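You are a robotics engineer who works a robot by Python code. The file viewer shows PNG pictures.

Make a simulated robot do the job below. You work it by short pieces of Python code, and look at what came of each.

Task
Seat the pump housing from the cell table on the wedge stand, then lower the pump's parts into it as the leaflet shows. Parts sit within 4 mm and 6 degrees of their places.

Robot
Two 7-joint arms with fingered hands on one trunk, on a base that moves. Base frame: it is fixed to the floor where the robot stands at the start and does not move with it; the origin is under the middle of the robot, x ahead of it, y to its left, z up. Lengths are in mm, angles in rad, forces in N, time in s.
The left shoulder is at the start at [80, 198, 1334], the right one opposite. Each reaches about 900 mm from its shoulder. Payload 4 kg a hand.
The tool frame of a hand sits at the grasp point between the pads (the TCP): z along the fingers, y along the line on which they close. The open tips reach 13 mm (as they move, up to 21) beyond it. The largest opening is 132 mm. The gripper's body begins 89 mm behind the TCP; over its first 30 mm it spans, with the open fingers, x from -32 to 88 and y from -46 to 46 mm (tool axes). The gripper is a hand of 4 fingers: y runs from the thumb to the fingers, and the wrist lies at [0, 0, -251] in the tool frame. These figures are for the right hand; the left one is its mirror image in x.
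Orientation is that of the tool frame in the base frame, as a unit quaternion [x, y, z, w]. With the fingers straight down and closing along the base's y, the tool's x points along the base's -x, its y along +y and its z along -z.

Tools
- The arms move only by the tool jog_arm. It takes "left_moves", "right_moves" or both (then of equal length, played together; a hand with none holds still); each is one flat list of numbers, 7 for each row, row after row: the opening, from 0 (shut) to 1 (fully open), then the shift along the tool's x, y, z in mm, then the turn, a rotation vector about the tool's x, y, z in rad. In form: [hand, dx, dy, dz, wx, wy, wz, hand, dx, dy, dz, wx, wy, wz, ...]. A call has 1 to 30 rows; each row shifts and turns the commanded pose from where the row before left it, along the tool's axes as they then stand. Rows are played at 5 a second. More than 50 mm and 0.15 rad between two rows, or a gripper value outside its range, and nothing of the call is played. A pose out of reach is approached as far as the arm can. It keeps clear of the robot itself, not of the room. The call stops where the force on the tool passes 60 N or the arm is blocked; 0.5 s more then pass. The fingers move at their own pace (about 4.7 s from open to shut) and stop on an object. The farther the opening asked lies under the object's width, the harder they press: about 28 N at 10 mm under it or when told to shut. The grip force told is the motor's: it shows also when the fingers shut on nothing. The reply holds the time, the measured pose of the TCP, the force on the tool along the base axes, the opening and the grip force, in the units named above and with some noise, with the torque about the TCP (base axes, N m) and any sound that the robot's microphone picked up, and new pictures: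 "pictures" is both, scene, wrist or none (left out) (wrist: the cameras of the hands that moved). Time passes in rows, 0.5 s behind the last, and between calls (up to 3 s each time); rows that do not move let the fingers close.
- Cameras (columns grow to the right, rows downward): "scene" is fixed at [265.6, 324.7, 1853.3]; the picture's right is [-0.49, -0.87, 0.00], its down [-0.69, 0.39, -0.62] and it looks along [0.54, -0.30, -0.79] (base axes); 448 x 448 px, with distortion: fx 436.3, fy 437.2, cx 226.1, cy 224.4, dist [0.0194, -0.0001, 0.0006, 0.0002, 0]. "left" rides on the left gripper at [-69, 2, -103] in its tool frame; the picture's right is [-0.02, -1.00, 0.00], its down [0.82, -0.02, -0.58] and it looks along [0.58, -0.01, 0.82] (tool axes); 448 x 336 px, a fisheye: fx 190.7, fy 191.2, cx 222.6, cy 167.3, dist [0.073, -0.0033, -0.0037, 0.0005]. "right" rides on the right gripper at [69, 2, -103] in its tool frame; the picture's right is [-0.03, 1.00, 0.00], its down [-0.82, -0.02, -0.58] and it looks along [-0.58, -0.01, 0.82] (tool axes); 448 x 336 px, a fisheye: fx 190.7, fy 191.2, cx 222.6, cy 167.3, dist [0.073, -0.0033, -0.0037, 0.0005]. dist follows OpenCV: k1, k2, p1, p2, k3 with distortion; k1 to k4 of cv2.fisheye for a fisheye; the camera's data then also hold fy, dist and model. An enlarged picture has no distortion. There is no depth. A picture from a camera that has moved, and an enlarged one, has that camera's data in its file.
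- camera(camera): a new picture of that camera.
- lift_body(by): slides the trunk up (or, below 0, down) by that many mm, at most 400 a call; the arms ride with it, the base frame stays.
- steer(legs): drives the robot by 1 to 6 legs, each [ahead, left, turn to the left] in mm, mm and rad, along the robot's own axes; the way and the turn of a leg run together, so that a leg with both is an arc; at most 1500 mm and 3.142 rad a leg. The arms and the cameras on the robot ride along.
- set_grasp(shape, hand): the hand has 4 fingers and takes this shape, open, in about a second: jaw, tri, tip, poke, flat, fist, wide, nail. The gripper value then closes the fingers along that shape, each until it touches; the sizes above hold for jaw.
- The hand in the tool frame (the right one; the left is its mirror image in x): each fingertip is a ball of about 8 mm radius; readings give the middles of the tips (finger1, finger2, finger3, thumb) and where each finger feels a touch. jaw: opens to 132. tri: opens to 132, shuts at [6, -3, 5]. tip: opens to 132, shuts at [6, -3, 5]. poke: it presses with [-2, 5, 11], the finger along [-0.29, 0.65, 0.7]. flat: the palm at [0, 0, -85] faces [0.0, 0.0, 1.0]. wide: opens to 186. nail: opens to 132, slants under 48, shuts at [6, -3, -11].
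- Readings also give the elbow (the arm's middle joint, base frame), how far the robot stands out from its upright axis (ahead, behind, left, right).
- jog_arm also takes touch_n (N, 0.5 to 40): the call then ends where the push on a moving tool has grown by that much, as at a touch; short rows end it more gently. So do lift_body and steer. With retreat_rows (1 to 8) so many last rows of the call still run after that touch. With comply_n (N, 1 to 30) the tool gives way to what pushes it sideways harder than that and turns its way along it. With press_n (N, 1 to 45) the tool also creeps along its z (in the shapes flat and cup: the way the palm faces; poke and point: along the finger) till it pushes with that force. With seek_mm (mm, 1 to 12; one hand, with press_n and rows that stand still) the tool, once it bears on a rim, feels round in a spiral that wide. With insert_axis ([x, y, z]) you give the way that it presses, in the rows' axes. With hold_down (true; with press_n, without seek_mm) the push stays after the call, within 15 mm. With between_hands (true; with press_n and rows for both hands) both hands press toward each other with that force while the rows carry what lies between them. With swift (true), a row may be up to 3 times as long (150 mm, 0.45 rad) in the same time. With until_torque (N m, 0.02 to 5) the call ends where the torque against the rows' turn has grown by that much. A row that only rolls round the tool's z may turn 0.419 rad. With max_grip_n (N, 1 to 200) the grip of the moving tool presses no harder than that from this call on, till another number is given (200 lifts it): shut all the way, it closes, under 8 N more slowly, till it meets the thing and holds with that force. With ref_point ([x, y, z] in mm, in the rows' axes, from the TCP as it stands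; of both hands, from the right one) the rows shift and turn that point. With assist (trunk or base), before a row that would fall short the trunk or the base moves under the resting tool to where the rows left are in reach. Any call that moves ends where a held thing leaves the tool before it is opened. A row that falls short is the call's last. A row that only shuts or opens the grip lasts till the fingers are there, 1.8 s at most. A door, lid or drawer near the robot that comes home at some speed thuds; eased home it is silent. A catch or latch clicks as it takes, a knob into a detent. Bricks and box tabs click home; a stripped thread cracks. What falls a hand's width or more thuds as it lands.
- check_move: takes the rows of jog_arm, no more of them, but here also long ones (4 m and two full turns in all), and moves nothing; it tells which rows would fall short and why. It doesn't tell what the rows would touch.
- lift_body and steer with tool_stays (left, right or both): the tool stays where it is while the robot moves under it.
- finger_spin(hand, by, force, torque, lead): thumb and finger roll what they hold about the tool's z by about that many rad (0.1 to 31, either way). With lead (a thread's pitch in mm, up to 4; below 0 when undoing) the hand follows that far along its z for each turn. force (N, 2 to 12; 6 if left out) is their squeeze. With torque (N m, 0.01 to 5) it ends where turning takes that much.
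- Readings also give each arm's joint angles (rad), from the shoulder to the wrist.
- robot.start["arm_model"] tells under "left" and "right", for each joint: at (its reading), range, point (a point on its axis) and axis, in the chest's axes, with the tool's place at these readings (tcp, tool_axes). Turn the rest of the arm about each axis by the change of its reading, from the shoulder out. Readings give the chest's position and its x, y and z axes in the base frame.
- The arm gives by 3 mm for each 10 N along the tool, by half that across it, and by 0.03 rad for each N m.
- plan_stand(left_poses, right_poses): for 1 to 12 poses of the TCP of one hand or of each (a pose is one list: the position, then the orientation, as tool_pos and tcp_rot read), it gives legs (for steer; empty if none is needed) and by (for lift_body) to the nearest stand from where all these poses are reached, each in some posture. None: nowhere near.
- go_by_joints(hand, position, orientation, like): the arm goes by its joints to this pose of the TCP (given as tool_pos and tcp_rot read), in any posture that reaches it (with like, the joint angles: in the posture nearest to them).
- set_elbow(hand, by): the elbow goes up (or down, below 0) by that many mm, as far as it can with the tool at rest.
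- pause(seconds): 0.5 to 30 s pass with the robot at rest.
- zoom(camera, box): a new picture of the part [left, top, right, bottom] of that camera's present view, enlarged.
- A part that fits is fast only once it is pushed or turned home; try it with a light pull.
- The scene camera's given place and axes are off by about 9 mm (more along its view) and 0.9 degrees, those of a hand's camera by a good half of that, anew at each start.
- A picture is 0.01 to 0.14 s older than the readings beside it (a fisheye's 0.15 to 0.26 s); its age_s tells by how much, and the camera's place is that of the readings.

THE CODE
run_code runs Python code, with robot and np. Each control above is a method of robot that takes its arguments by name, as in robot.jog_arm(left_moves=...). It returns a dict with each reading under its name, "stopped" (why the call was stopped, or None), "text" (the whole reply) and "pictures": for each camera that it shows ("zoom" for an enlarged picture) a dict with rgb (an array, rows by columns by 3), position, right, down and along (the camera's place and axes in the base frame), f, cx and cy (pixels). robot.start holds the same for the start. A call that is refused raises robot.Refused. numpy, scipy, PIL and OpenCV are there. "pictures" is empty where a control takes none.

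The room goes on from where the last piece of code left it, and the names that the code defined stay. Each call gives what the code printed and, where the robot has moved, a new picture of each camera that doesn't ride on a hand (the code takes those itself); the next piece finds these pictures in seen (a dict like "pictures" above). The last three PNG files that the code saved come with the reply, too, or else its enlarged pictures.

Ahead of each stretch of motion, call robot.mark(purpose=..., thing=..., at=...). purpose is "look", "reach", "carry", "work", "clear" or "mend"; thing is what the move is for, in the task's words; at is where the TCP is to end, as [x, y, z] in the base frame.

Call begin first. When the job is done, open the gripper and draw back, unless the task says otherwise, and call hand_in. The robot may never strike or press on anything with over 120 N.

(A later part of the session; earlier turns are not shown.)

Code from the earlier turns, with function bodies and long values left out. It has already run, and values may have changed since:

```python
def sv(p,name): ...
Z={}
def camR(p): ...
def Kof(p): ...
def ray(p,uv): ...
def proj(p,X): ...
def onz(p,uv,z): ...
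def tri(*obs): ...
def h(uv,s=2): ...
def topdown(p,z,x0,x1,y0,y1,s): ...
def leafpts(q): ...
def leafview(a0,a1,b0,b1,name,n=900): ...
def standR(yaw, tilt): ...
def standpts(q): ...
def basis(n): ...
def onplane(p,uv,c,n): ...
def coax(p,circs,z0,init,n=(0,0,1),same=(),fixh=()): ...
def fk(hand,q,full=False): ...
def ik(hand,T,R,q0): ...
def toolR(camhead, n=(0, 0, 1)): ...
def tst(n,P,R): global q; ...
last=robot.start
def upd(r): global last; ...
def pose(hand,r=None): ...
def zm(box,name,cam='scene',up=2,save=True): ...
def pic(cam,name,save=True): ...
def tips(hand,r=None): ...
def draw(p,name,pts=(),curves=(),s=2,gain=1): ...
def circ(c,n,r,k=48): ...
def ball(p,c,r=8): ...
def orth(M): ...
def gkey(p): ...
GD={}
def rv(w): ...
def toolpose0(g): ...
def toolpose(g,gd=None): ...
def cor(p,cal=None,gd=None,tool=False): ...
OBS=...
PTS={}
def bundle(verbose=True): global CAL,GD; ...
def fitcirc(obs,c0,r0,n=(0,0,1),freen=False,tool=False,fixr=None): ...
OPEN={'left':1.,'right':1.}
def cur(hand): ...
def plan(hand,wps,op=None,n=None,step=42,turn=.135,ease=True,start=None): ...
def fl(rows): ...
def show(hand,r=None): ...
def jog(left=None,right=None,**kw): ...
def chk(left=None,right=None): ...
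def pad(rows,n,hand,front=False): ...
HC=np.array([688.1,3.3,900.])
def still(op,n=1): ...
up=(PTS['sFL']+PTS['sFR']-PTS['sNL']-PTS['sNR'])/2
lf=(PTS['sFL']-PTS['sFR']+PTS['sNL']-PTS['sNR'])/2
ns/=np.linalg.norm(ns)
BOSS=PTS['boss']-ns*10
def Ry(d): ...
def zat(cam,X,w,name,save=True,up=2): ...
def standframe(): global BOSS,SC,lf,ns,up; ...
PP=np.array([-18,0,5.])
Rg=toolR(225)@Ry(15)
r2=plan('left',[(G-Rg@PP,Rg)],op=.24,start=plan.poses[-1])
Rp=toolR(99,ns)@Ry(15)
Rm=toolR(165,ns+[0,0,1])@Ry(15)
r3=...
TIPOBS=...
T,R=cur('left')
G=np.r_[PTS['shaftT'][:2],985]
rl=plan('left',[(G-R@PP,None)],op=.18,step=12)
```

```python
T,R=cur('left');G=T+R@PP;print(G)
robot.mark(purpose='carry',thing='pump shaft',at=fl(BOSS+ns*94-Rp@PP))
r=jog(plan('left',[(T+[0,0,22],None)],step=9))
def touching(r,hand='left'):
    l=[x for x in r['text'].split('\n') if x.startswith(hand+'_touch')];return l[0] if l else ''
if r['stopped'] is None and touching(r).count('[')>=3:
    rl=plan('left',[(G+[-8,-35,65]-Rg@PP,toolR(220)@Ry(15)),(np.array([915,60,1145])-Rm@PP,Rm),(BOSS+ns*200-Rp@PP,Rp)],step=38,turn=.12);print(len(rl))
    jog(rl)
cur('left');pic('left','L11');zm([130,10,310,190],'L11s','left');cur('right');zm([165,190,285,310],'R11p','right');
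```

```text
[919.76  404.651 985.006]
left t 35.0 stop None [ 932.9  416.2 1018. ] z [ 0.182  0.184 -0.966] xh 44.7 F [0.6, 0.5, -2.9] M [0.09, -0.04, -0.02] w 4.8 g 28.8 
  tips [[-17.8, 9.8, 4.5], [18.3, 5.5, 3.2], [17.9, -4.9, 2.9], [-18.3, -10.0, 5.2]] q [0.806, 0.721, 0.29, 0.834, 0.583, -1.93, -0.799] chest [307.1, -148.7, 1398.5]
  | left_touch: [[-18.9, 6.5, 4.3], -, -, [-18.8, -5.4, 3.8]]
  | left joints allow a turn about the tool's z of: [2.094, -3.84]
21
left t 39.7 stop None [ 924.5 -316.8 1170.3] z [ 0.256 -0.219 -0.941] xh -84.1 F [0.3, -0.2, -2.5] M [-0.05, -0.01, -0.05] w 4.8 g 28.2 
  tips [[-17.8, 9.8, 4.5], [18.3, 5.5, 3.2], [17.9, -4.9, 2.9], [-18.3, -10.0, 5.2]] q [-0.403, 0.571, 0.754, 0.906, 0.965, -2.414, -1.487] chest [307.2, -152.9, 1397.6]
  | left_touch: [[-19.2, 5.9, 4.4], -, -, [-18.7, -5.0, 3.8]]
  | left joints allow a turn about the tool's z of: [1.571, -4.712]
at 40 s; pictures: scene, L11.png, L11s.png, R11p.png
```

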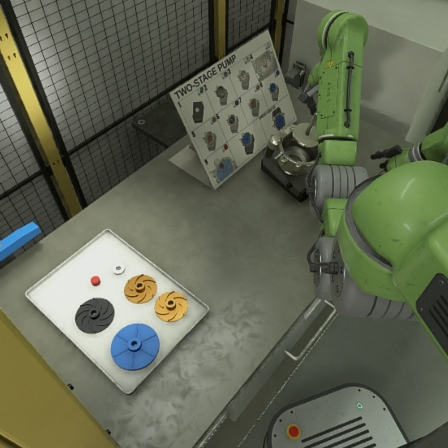

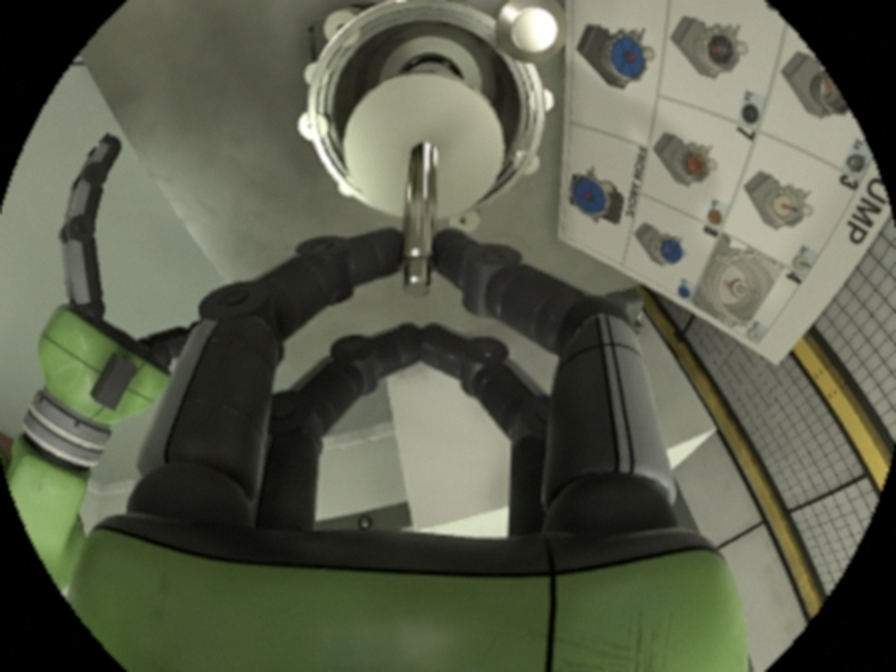

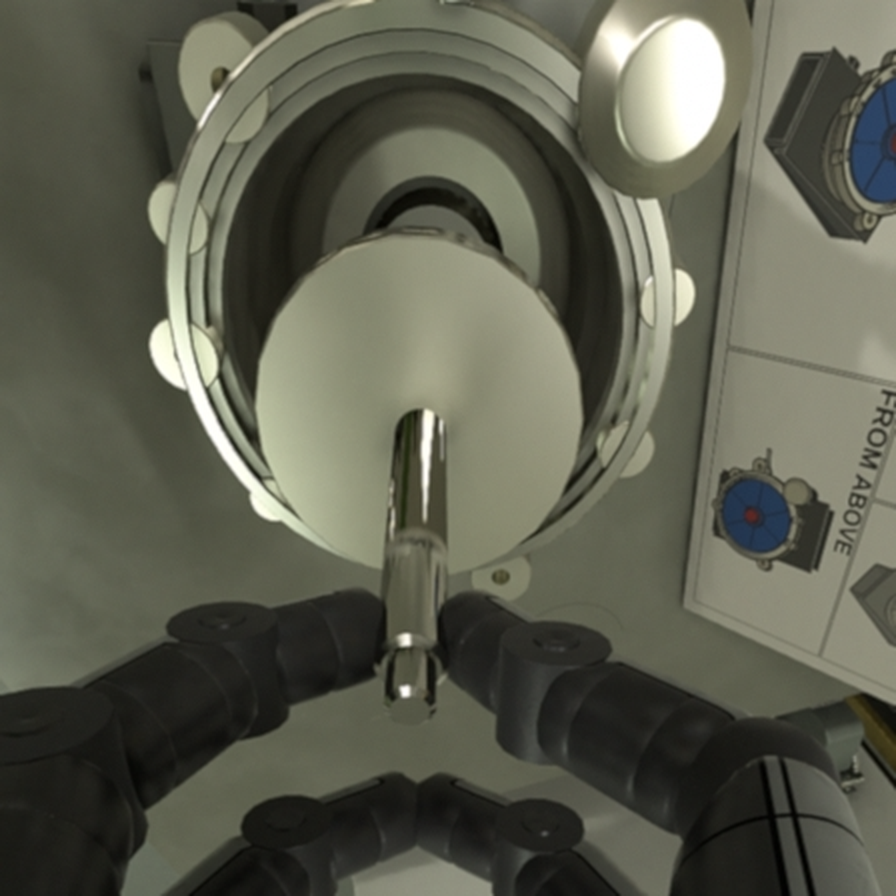

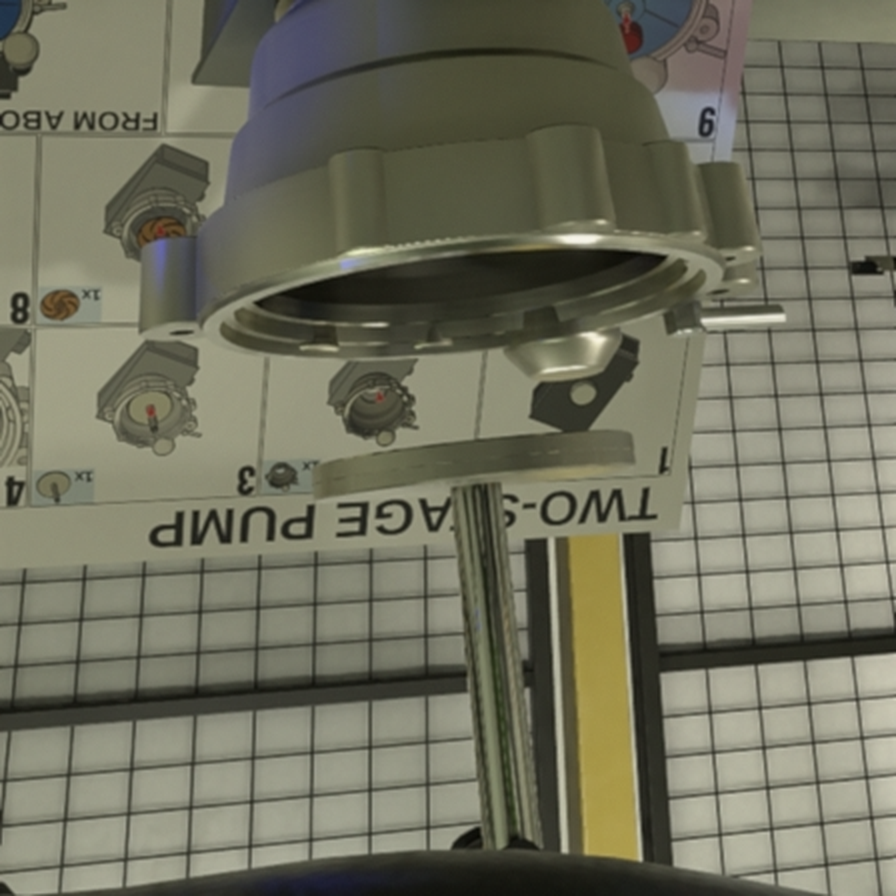

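```python
OBS['pL']+=[('L11s',(221,79),4),('R11p',(720,293),3)];OBS['pR']+=[('L11s',(501,577),2),('R11p',(182,332),2)];OBS['pK']+=[('L11s',(671,92),5),('R11p',(562,378),4)];OBS['pV']+=[('R11p',(784,317),3)]
OBS['lfcap'].append(('L11s',(751,516),3))
bundle(False);standframe();F=np.c_[up,lf,ns]
# housing frame from its features
def kabsch(A,B):
    ca,cb=A.mean(0),B.mean(0);R=orth((B-cb).T@(A-ca));return R,cb-R@ca
A=np.array([PTS[k] for k in('lugL','lugR','knob','lev')]+[HC+[0,0,11]]);Bq=np.array([PTS[k] for k in('pL','pR','pK','pV','boss')])
Rk,tk=kabsch(A,Bq);print((A@Rk.T+tk-Bq).round(1),Rk[:,2],ns)
RIM=Rk@(HC+[0,0,87.5])+tk;print('rim centre',RIM,(RIM-BOSS)@F,BOSS)
rim=fitcirc([('L11s',[(168,270),(673,270),(250,484),(590,490),(250,25),(330,545)])],RIM,64.8,n=ns,fixr=64.8);print('rim L',(rim[0]-BOSS)@F,rim[3])
dc=fitcirc([('L11s',[(420,236),(257,405),(582,405),(300,517),(545,510),(345,252),(370,563)])],BOSS+ns*125,37.7,n=ns,fixr=37.7);print('disc',(dc[0]-BOSS)@F,dc[3])
X=tri((cor(Z['L11s']),proj(cor(Z['L11s']),dc[0])),(cor(Z['R11p']),h((476,478))));print((X[0]-BOSS)@F,X[1])
T,R=cur('left');print('pinch',(T+R@PP-BOSS)@F)
draw(cor(Z['L11s']),'o1',curves=[circ(RIM,ns,64.8),circ(BOSS+ns*11,ns,36),circ(BOSS+ns*11,ns,24.3),circ(X[0],ns,37.7)]);
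```

```text
scene [ 4.7  3.8 -5.   0.   3.1 -5.9] +- [2.4 2.2 2.  1.8 2.6 1.4]
left [ 2.1 -7.6 -5.7 10.1  4.3  1. ] +- [0.5 0.4 0.5 2.3 2.4 1.9]
right [-0.9 -1.9  5.  -0.2 -3.5 -3.2] +- [0.5 0.7 0.6 2.6 2.  1.9]
  res ('pL', 'S8') [8.5 1.2]
  res ('pL', 'L11s') [ 34.2 -29.7]
  res ('tip0', 'L2s') [2.6 0.1]
  res pL [ 0.6 -2.2 -1.6  1.7  0.7  0.2]
  res ('left', 39.7) [ 0.5  2.8 -0.1  0.6 -0.1 -0.2]
[[ 2.   1.7 -0.2]
 [ 0.8 -1.2  0.9]
 [-1.6 -0.5 -0.7]
 [-0.5 -1.3 -0. ]
 [-0.7  1.2  0. ]] [-0.216 -0.034  0.976] [-0.221 -0.035  0.975]
rim centre [ 944.201 -291.962 1053.431] [-0.082  1.33  89.146] [ 964.158 -290.172  966.556]
rim L [ 0.554  4.756 85.018] 1.6106013714985892
disc [  1.488  -1.338 122.285] 0.6921421564523484
[  1.451   0.409 125.321] [0.4181709945090441, 0.41817099450894357]
pinch [  3.387  -1.763 198.811]
at 40 s; pictures: o1.png
```

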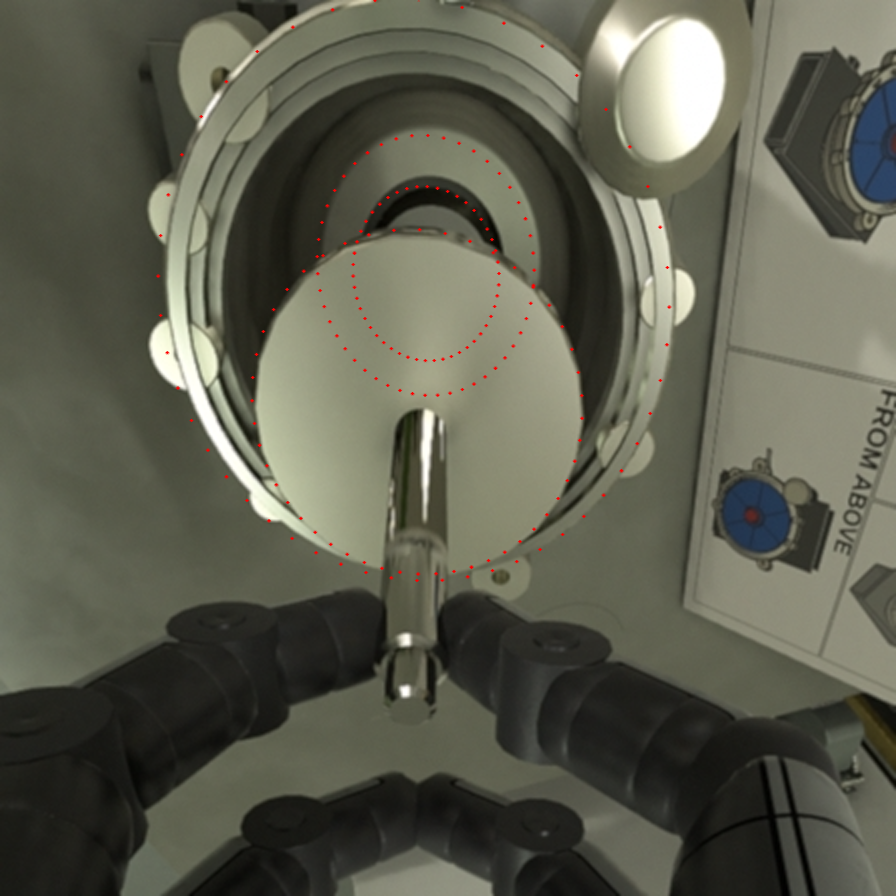

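```python
OBS['pL']=[o for o in OBS['pL'] if o[0]!='L11s']
bundle(False);standframe();F=np.c_[up,lf,ns]
A=np.array([PTS[k] for k in('lugL','lugR','knob','lev')]+[HC+[0,0,11]]);Bq=np.array([PTS[k] for k in('pL','pR','pK','pV','boss')])
Rk,tk=kabsch(A,Bq);print((A@Rk.T+tk-Bq).round(1),Rk[:,2],ns)
RIM=Rk@(HC+[0,0,87.5])+tk;print('rim centre',RIM,(RIM-BOSS)@F,BOSS)
dc=fitcirc([('L11s',[(420,236),(257,405),(582,405),(300,517),(545,510),(345,252),(370,563)])],BOSS+ns*125,37.7,n=ns,fixr=37.3);print('disc',(dc[0]-BOSS)@F,dc[3])
X=tri((cor(Z['L11s']),proj(cor(Z['L11s']),dc[0])),(cor(Z['R11p']),h((476,478))));print((X[0]-BOSS)@F,X[1])
T,R=cur('left');print('pinch',(T+R@PP-BOSS)@F,GD[('left',39.7)])
draw(cor(Z['L11s']),'o1',curves=[circ(RIM,ns,64.8),circ(BOSS+ns*11,ns,36),circ(BOSS+ns*11,ns,24.3),circ(X[0],ns,37.3)]);
draw(cor(Z['R11p']),'o2',curves=[circ(RIM,ns,64.8),circ(X[0],ns,37.3),BOSS+np.outer(np.arange(80,220,5),ns)],pts=[T+R@PP]);
```

```text
scene [ 5.7  4.7 -5.1 -1.   3.9 -5.8] +- [2.4 2.2 2.  1.8 2.6 1.4]
left [ 2.2 -7.3 -5.6 10.4  4.1 -0.7] +- [0.5 0.4 0.5 2.3 2.4 1.9]
right [-1.1 -1.9  4.9 -0.2 -3.9 -4. ] +- [0.5 0.7 0.6 2.6 2.  1.9]
  res ('tip0', 'L2s') [ 2.7 -0. ]
  res pL [ 0.6 -2.1 -1.6  1.7  0.7 -0.1]
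[[ 0.2 -0.8 -0.3]
 [ 0.1 -0.8  0.9]
 [-0.5  0.5 -0.5]
 [ 0.6 -0.5 -0.1]
 [-0.4  1.6 -0. ]] [-0.22  -0.031  0.975] [-0.221 -0.035  0.975]
rim centre [ 944.305 -291.147 1053.601] [-0.019  1.864 89.024] [ 964.293 -289.89   966.84 ]
disc [  0.909  -1.788 123.652] 0.6900362625869789
[  0.692  -0.174 125.577] [0.7695633802204426, 0.7695633802204728]
pinch [  2.903  -2.873 198.483] [ 0.104  0.512 -0.185  0.485 -0.033  0.361]
at 40 s; pictures: o1.png, o2.png
```

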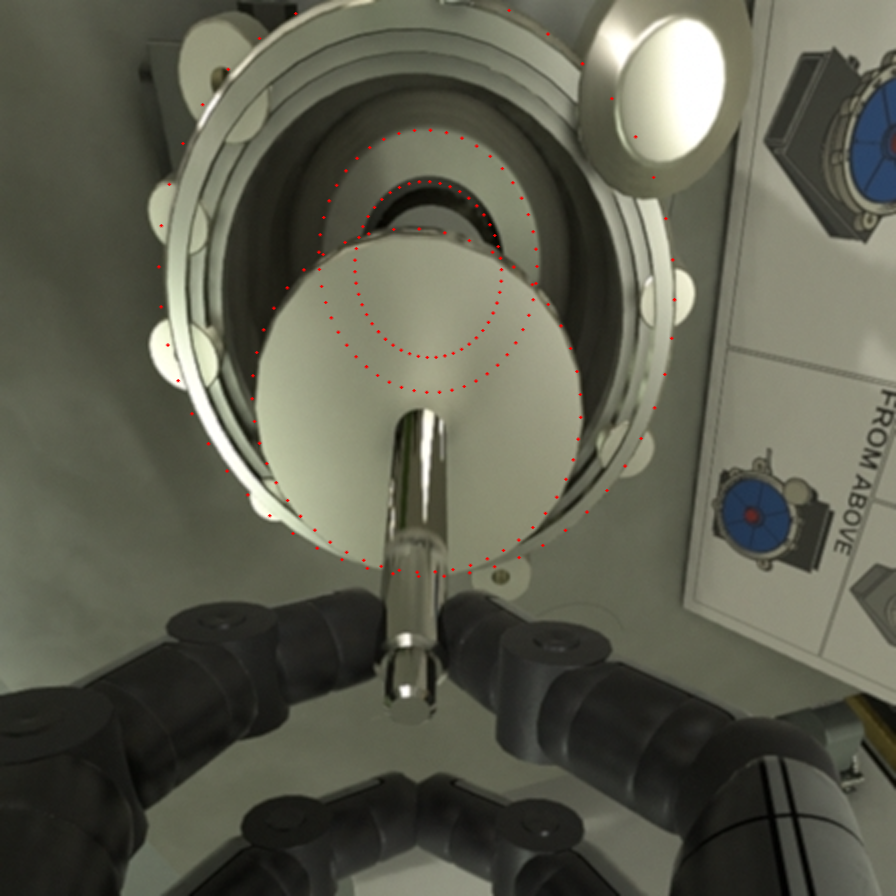

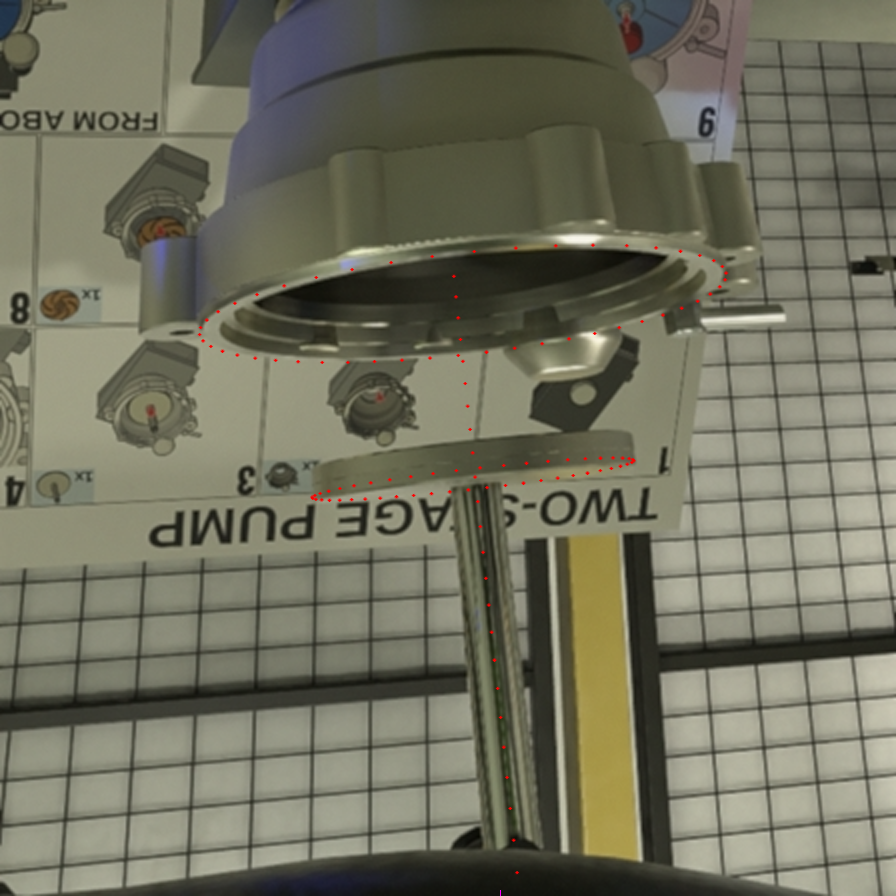

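```python
jog(plan('left',[(T+F@[-.5,2.5,-94],None)],step=20))
T,R=cur('left');zm([130,10,310,190],'L12s','left');cur('right');zm([165,190,285,310],'R12p','right');print('pinch',(T+R@PP-BOSS)@F)
```

```text
left t 41.8 stop None [ 943.7 -307.6 1077.8] z [ 0.256 -0.219 -0.941] xh -84.0 F [0.6, 0.6, -2.8] M [-0.05, 0.01, 0.02] w 4.8 g 28.5 
  tips [[-17.8, 9.8, 4.5], [18.3, 5.5, 3.2], [17.9, -4.9, 2.9], [-18.9, -10.0, 5.2]] q [-0.372, 0.529, 0.557, 0.967, 0.78, -2.114, -1.717] chest [307.2, -152.4, 1397.6]
  | left_touch: [[-19.1, 6.9, 4.8], -, -, [-18.9, -5.0, 4.9]]
  | left joints allow a turn about the tool's z of: [1.222, -4.887]
pinch [  2.013   2.165 103.866]
at 42 s; pictures: scene, L12s.png, R12p.png
```

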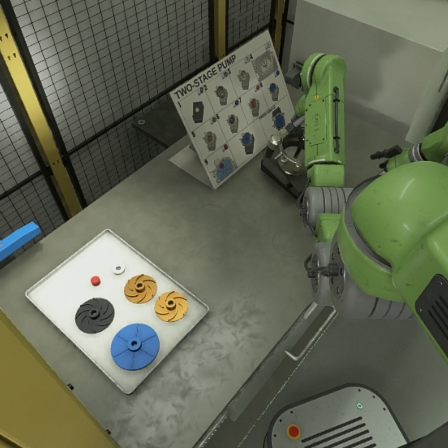

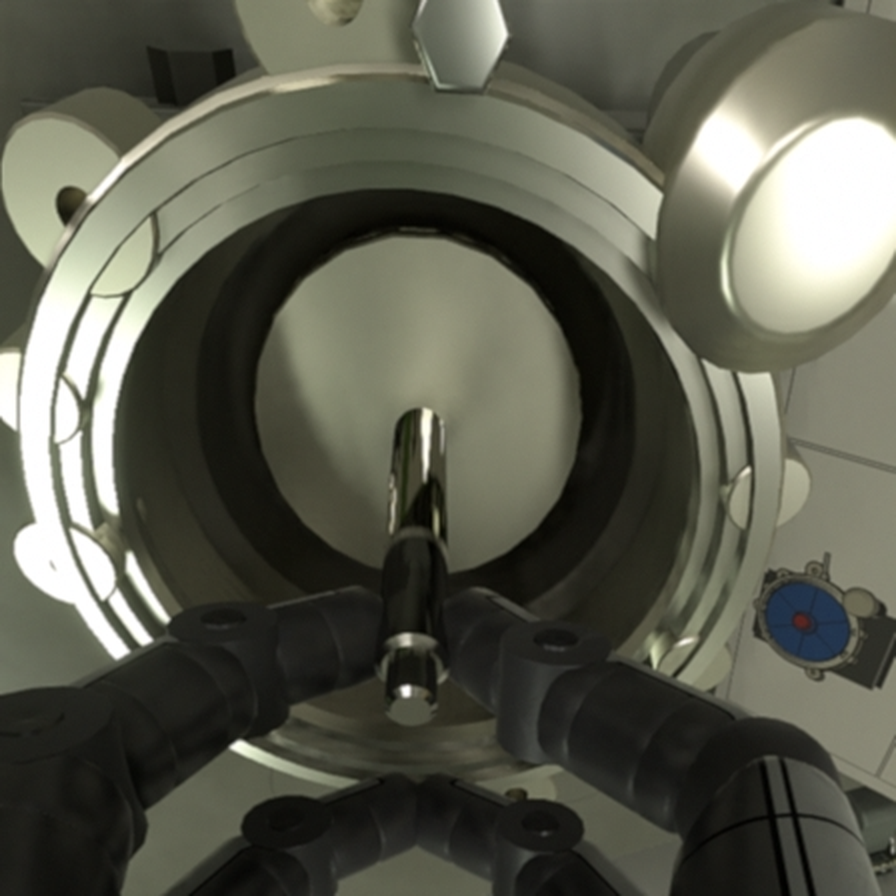

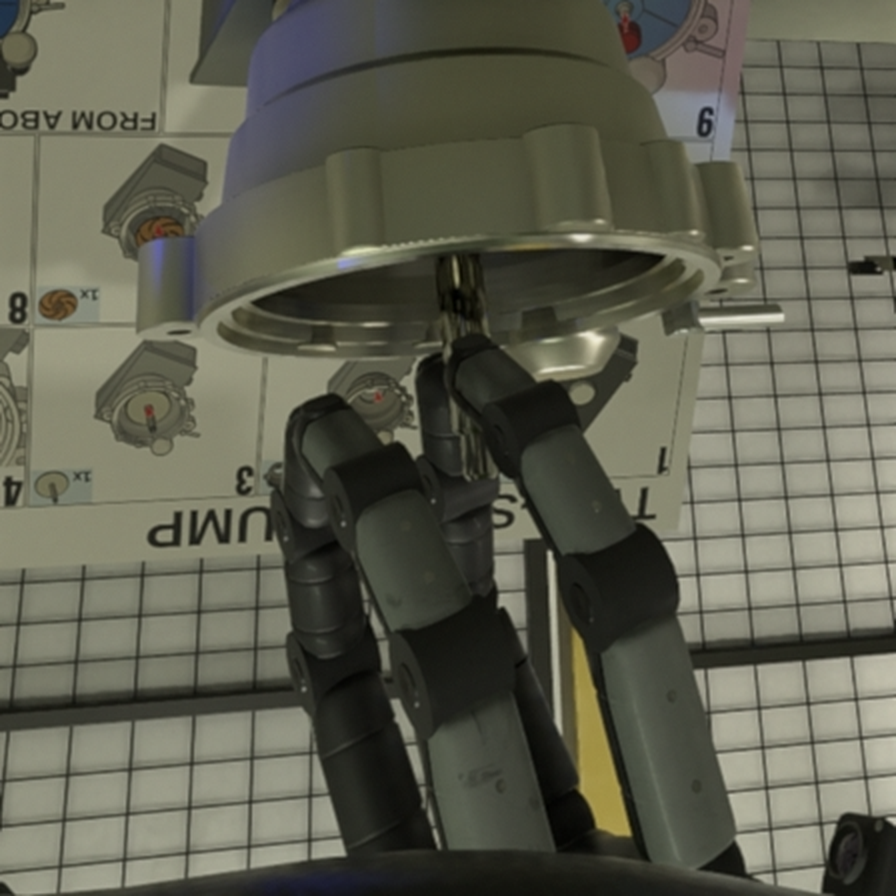

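```python
def line(hand,d,n,op=None):
    T,R=cur(hand);rows=np.zeros((n,7));rows[:,0]=OPEN[hand] if op is None else op;rows[:,1:4]=R.T@np.array(d,float)/n;return rows
jog(line('left',F@[0,-.5,-18],9),touch_n=4)
T,R=cur('left');zm([130,10,310,190],'L13s','left');cur('right');zm([165,190,285,310],'R13p','right');print('pinch',(T+R@PP-BOSS)@F)
```

```text
left t 44.4 stop stopped in row 9 (left hand): the force on the tool changed by as much as was asked; the commanded pose now lies on the row's line, as far along as the tool got [ 946.8 -306.2 1065.2] z [ 0.255 -0.217 -0.942] xh -84.0 F [-0.6, -0.1, -0.6] M [-0.03, 0.02, 0.0] w 4.8 g 28.3 
  tips [[-17.8, 9.8, 4.5], [18.3, 5.5, 3.2], [17.9, -4.9, 2.9], [-17.9, -10.0, 5.3]] q [-0.367, 0.532, 0.527, 0.962, 0.752, -2.066, -1.749] chest [306.7, -152.1, 1398.4]
  | left_touch: [[-19.5, 6.4, 4.4], -, -, [-18.3, -4.7, 4.0]]
  | left joints allow a turn about the tool's z of: [1.222, -4.887]
  | stopped in row 9 (left hand): the force on the tool changed by as much as was asked; the commanded pose now lies on the row's line, as far along as the tool got
pinch [ 2.096  2.505 90.746]
at 44 s; pictures: scene, L13s.png, R13p.png
```

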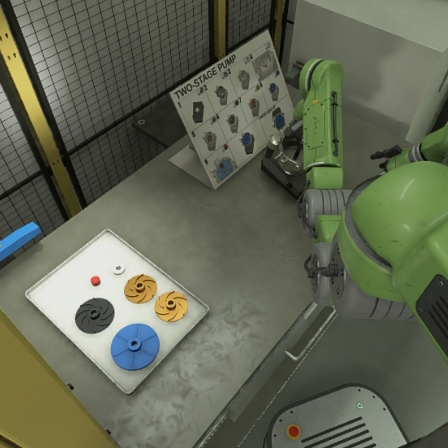

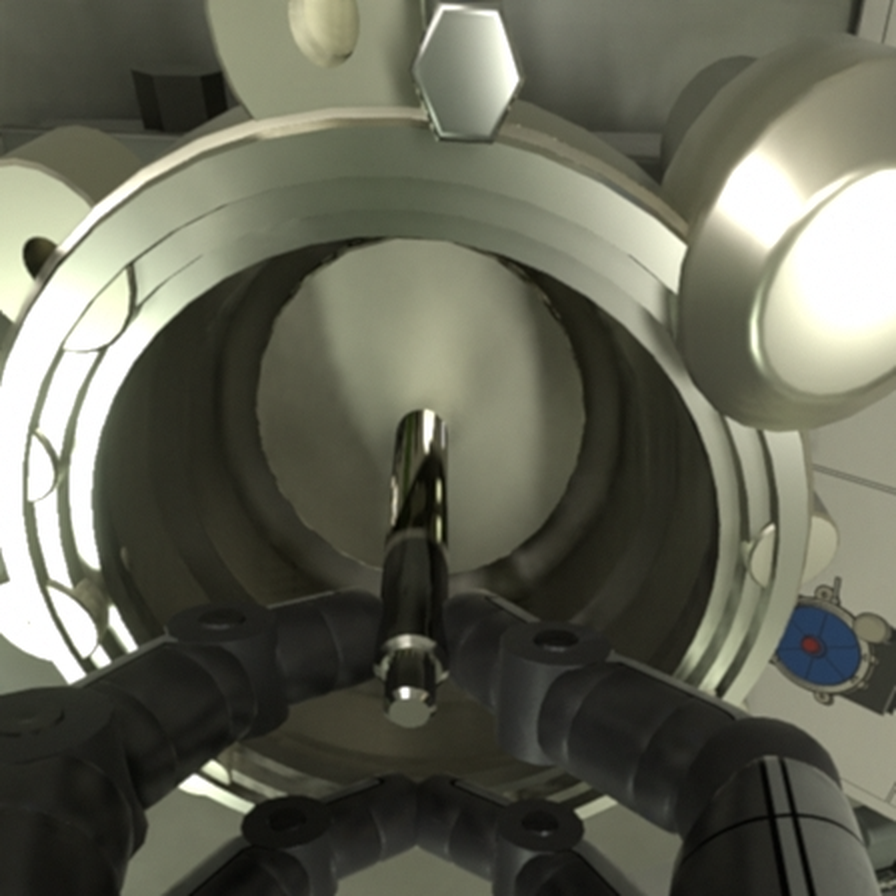

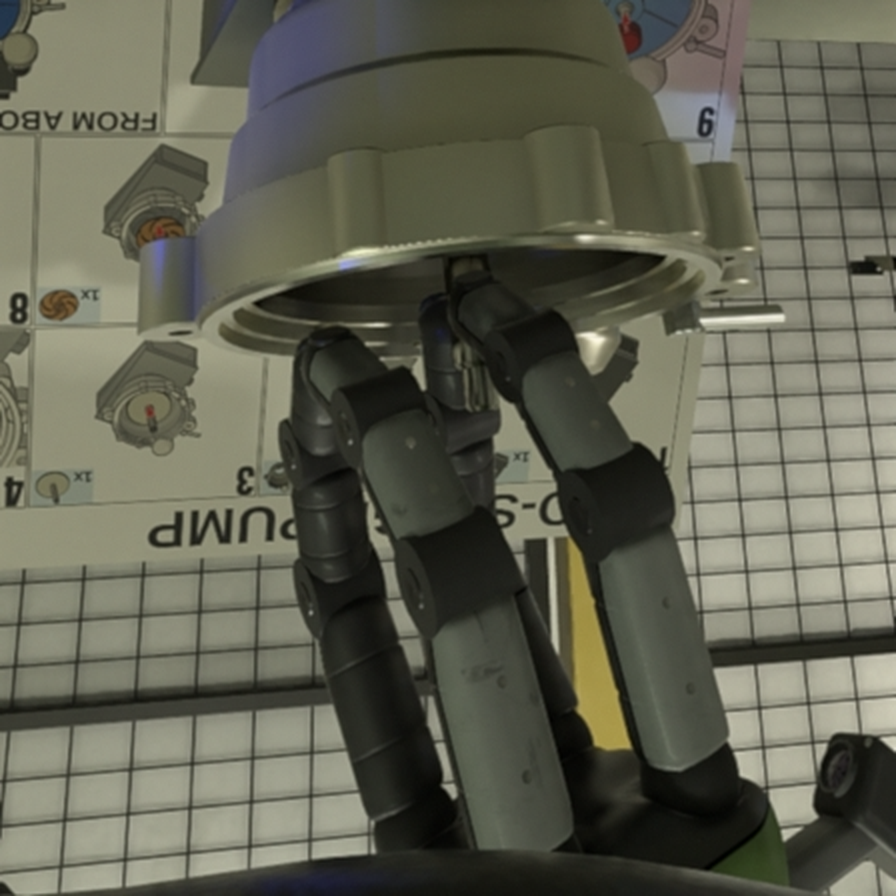

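```python
robot.mark(purpose='clear',thing='pump shaft',at=fl(T+ns*45))
jog(np.vstack([still(.17),plan('left',[(T+ns*45,None)],op=.3,step=20)]))
T,R=cur('left');zm([165,40,265,140],'L14s','left');cur('right');zm([165,190,285,310],'R14p','right');zm([195,220,255,280],'R14t','right');zm([130,10,310,190],'L14w','left',save=False);print('pinch',(T+R@PP-BOSS)@F)
```

```text
left t 46.6 stop None [ 936.2 -307.4 1107.4] z [ 0.255 -0.217 -0.942] xh -84.0 F [-0.5, 0.1, -0.4] M [-0.02, 0.03, 0.0] w 39.5 g 0.0 
  tips [[-18.2, 27.7, 5.6], [18.1, 28.5, 4.4], [18.4, -28.2, 5.5], [-17.3, -27.8, 5.2]] q [-0.379, 0.522, 0.635, 0.96, 0.838, -2.215, -1.648] chest [306.8, -151.8, 1398.4]
  | left joints allow a turn about the tool's z of: [1.396, -4.887]
pinch [  1.238   3.434 134.325]
at 47 s; pictures: scene, L14s.png, R14p.png, R14t.png
```

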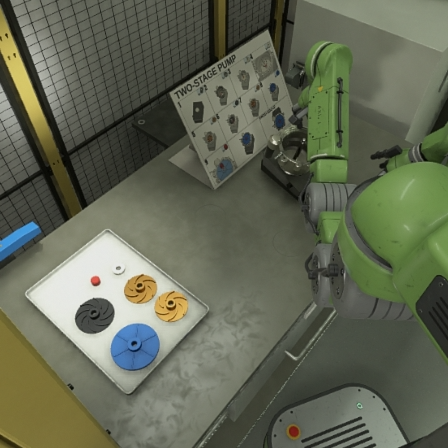

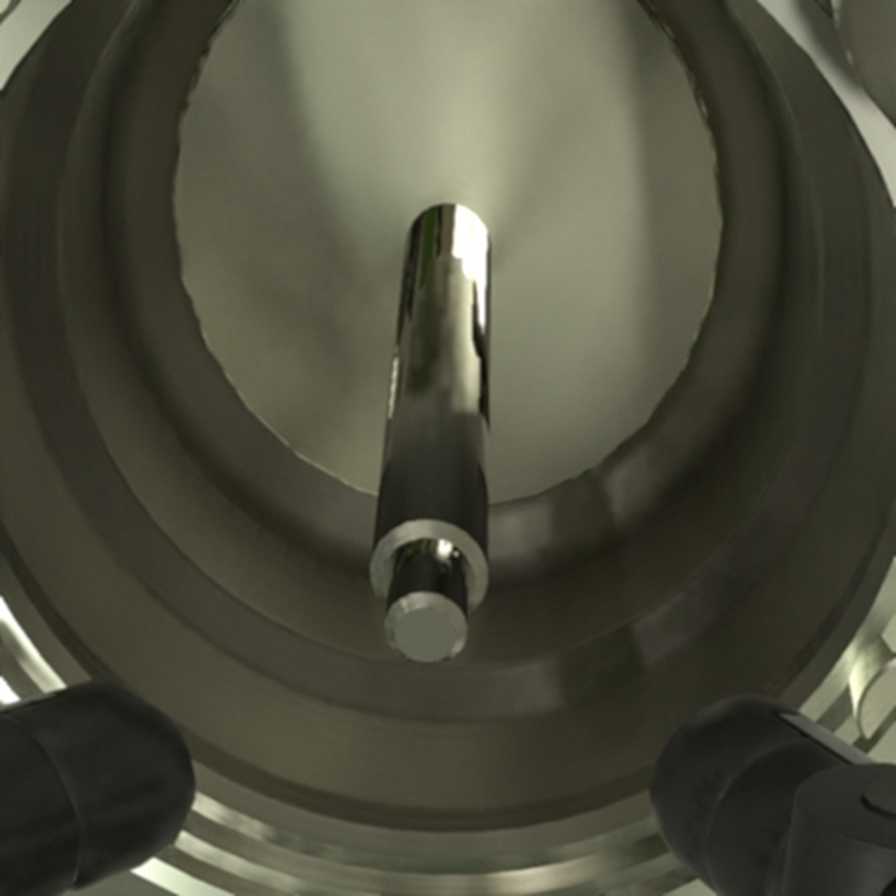

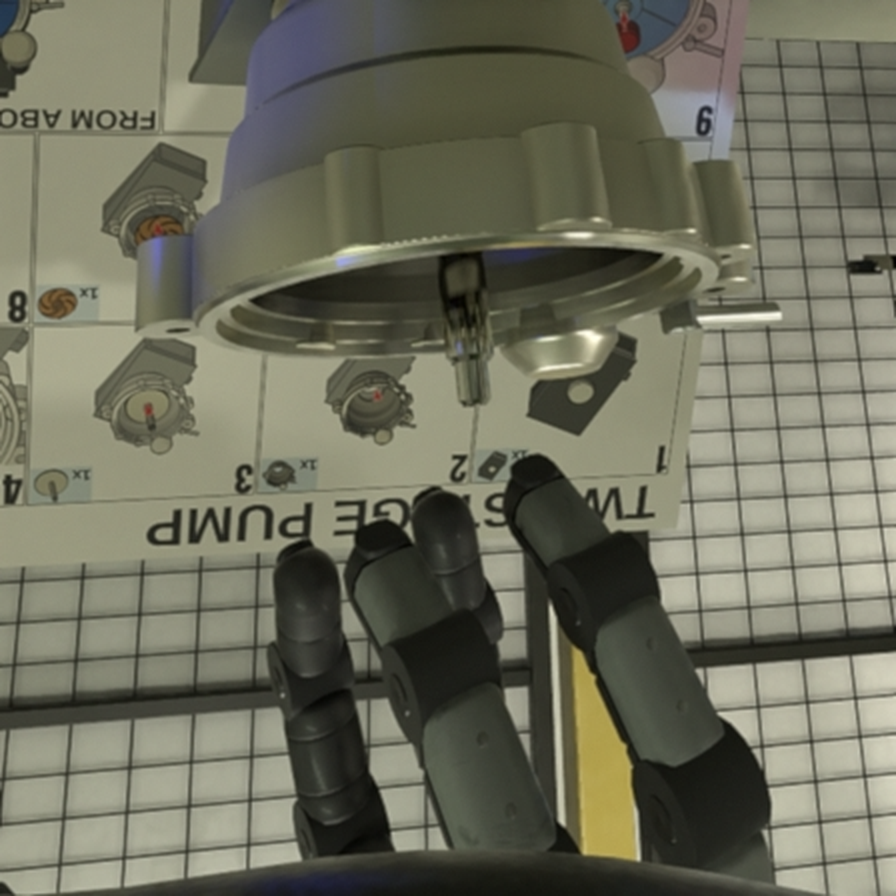

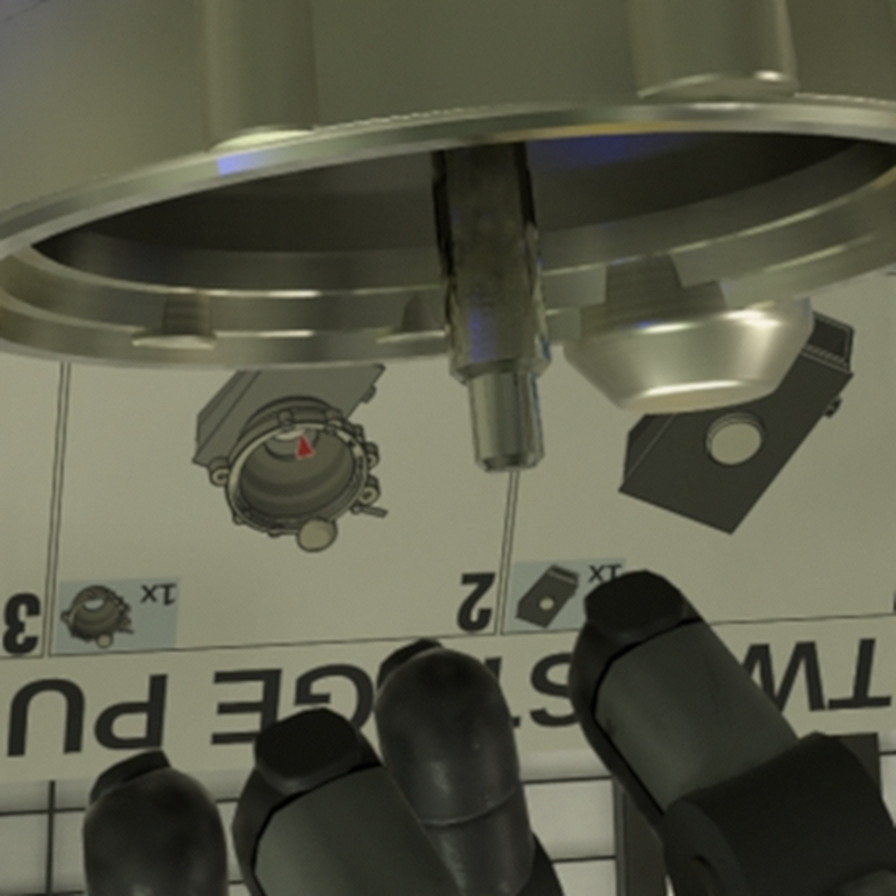

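```python
OBS['tipA']=[('L14s',(426,633),2),('R14t',(510,469),2)]
OBS['pR']+=[('R14p',(178,330),2)];OBS['pV']+=[('R14p',(779,315),3)]
bundle(False);standframe();F=np.c_[up,lf,ns];print((PTS['tipA']-BOSS)@F,(RIM-BOSS)@F)
dc=fitcirc([('L14s',[(176,205),(719,205),(235,385),(660,405),(330,476),(560,483),(215,45),(680,45)])],BOSS+ns*18,37.3,n=ns,fixr=37.3);print('disc',(dc[0]-BOSS)@F,dc[3])
Rw=toolR(110);Wc=PTS['washer'].copy();print(Wc)
rl=plan('left',[(np.array([945,-30,1085]),toolR(105,ns+[0,0,1])@Ry(7)),(np.r_[Wc[:2],950]-Rw@[-18,0,0]+[0,-25,25],Rw),(np.r_[Wc[:2],938]-Rw@[-18,0,0],Rw)],op=.34)
r2=plan('left',[(np.r_[Wc[:2],895]-Rw@[-18,0,0],Rw)],op=.34,start=plan.poses[-1]);print(len(rl))
t=robot.check_move(left_moves=fl(np.vstack([rl,r2])))['text'];print(t)
if t.startswith('every'):
    robot.mark(purpose='reach',thing='white washer',at=fl(np.r_[Wc[:2],905]-Rw@[-18,0,0]))
    upd(robot.set_grasp(shape='nail',hand='left'));show('left')
    jog(rl);cur('left');pic('left','L15');zm([140,40,280,180],'L15w','left');zat('scene',Wc+[0,0,25],75,'S15')
```

```text
scene [ 5.7  4.5 -5.2 -0.8  3.8 -5.7] +- [2.4 2.1 2.  1.8 2.6 1.4]
left [ 2.2 -7.3 -5.6 10.4  3.9 -0.7] +- [0.5 0.4 0.5 2.3 2.4 1.9]
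right [-1.1 -1.9  5.   0.1 -4.  -4. ] +- [0.5 0.7 0.6 2.6 2.  1.9]
  res ('tip0', 'L2s') [ 2.7 -0. ]
  res pL [ 0.6 -2.1 -1.6  1.7  0.7 -0.1]
[  0.773   3.271 110.427] [-0.026  1.798 89.109]
disc [ 0.745  3.712 16.317] 0.4731522884697057
[916.222 271.919 911.231]
15
every row is in reach
left fingertips at the last pose, as now bent (base frame): [[893.0, 262.0, 890.0], [905.0, 228.0, 890.0], [958.0, 247.0, 890.0], [946.0, 281.0, 890.0]]
left t 47.5 stop None [ 936.3 -307.2 1107.5] z [ 0.255 -0.217 -0.942] xh -84.0 F [0.5, -0.7, -0.4] M [-0.01, -0.04, 0.03] w 125.3 g 0.0 
  tips [[-18.0, 73.8, 6.6], [18.2, 72.8, 5.9], [18.7, -73.4, 5.3], [-18.3, -73.0, 6.1]] q [-0.377, 0.522, 0.635, 0.96, 0.838, -2.215, -1.648] chest [306.8, -151.8, 1398.5]
left t 51.0 stop None [924.9 257.3 937.6] z [-0.005 -0.007 -1.   ] xh -70.3 F [1.0, -0.6, -0.2] M [-0.03, 0.03, 0.02] w 43.4 g 0.0 
  tips [[-18.2, 30.2, -11.8], [18.4, 29.6, -11.5], [18.4, -29.5, -11.2], [-18.4, -30.5, -10.3]] q [0.602, 0.611, 0.262, 0.85, 0.745, -2.142, -2.48] chest [306.1, -150.5, 1398.7]
  | left joints allow a turn about the tool's z of: [0.524, -5.585]
at 51 s; pictures: scene, L15.png, L15w.png, S15.png
```

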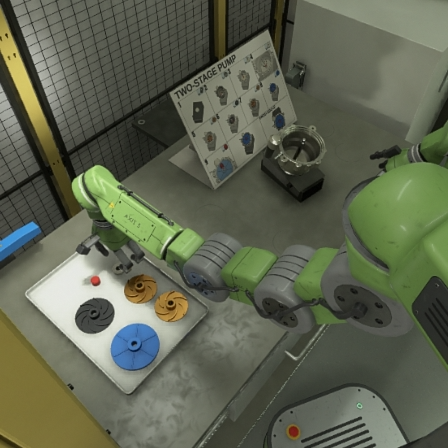

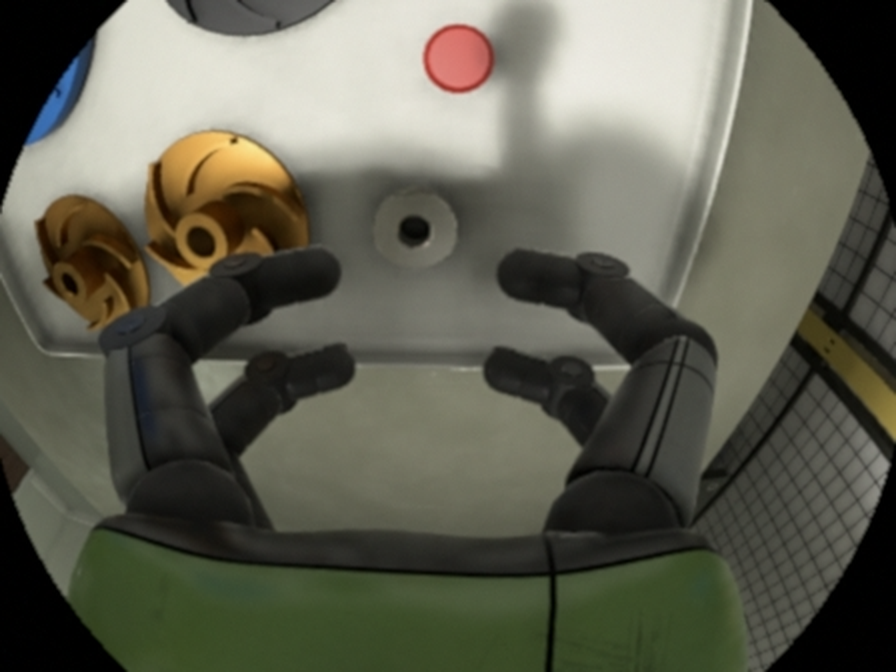

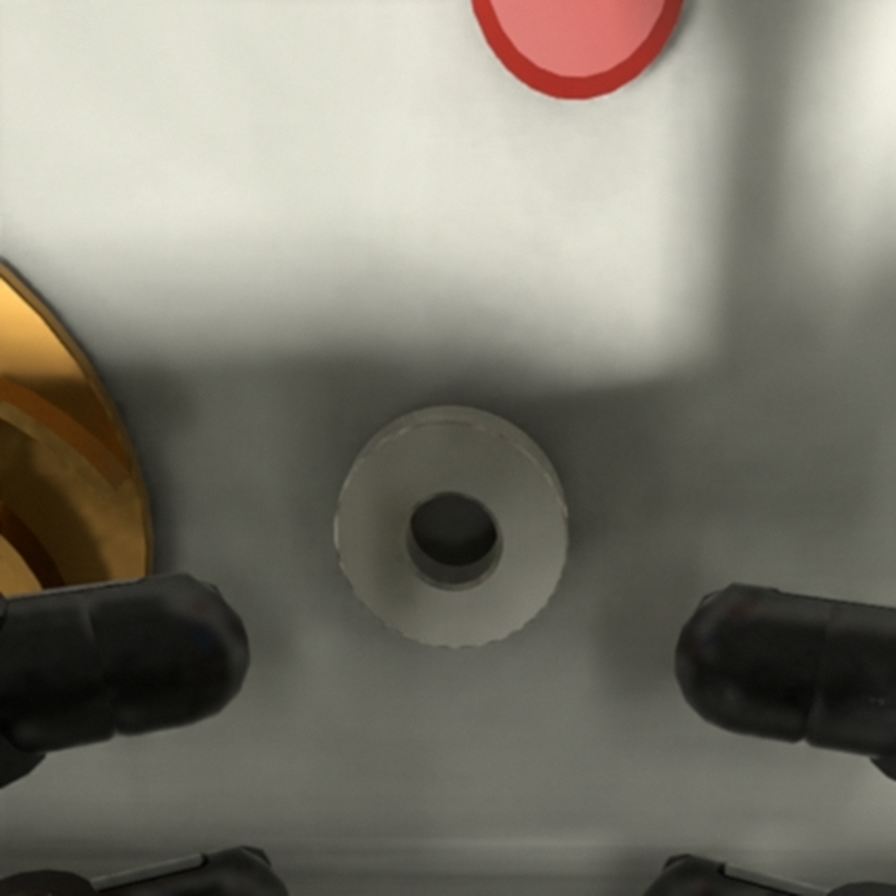

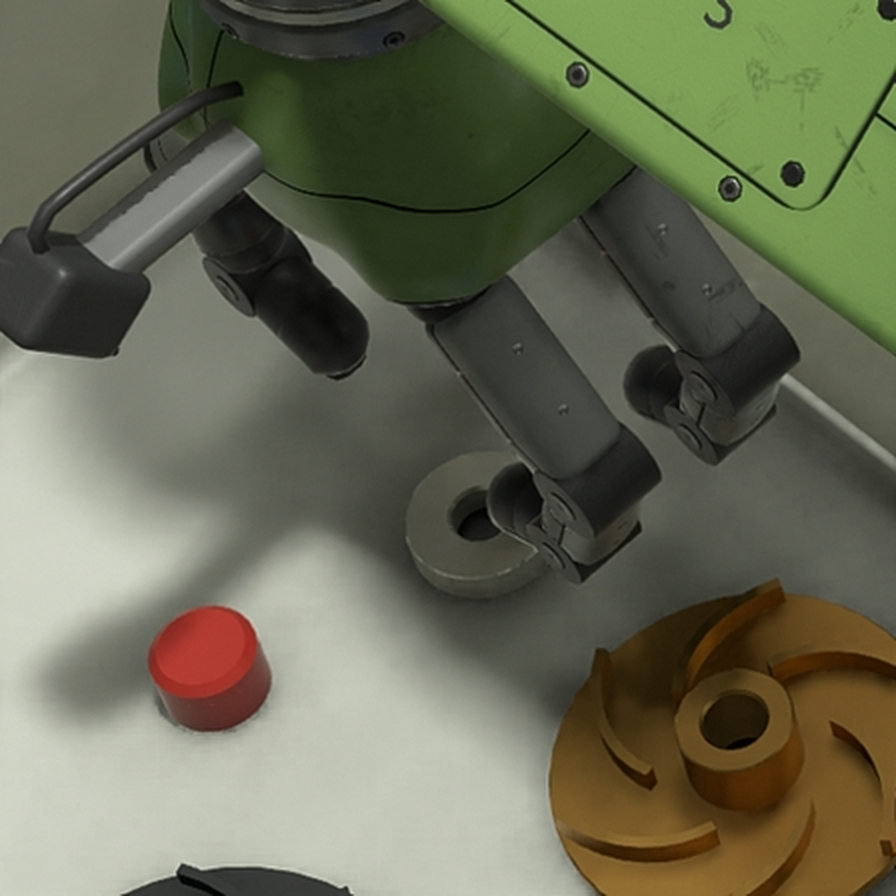

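```python
zm([55,55,175,175],'L15i','left');zm([200,5,260,65],'L15c','left');zm([255,110,340,195],'S15p')
OBS['washer'].append(('L15w',(454,541),3))
bundle(False);standframe();F=np.c_[up,lf,ns]
T,R=cur('left');print('washer',PTS['washer'],R.T@(PTS['washer']-T))
for a,b in(((235,263),(553,557)),((122,330),(560,500))):
    X,e=tri((cor(Z['L15']),h(a)),(cor(Z['S15']),h(b)));print(R.T@(X-T),e,onplane(cor(Z['L15'],tool=True),h(a),[-28.5,0,0],np.array([1.,0,0])))
print('tri joints',onplane(cor(Z['L2f'],tool=True),h([(510,167),(300,287)]),[-28.5,0,0],np.array([1.,0,0])))
print('tri joints on shaft',onplane(cor(Z['L11'],tool=True),h([(320,244),(228,298)]),[-28.5,0,0],np.array([1.,0,0])))
print('imp1 in tool',R.T@(PTS['imp1']-T))
```

```text
scene [ 5.6  4.6 -4.8 -0.8  4.1 -5.5] +- [2.4 2.1 1.9 1.7 2.6 1.4]
left [ 2.2 -7.3 -5.5 10.7  4.1 -0.8] +- [0.5 0.4 0.5 2.3 2.3 1.9]
right [-1.1 -1.9  4.9  0.1 -3.8 -4. ] +- [0.5 0.7 0.6 2.6 1.9 1.9]
  res ('tip0', 'L2s') [ 2.6 -0.1]
  res pL [ 0.6 -2.1 -1.6  1.8  0.7 -0.1]
washer [916.117 272.12  911.053] [-16.823   2.594  26.751]
[-26.928  49.872 -19.674] [0.5292372641121215, 0.5292372641122111] [[-28.5    46.981 -24.389]]
[-27.834  62.217 -53.818] [0.08050038779767216, 0.08050038779754648] [[-28.5    60.924 -54.885]]
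tri joints [[-28.5    39.279 -16.195]
 [-28.5    47.844 -46.985]]
tri joints on shaft [[-28.5    26.531 -13.374]
 [-28.5    39.818 -42.411]]
imp1 in tool [-18.796  85.457  16.101]
at 51 s; pictures: L15i.png, L15c.png, S15p.png
```

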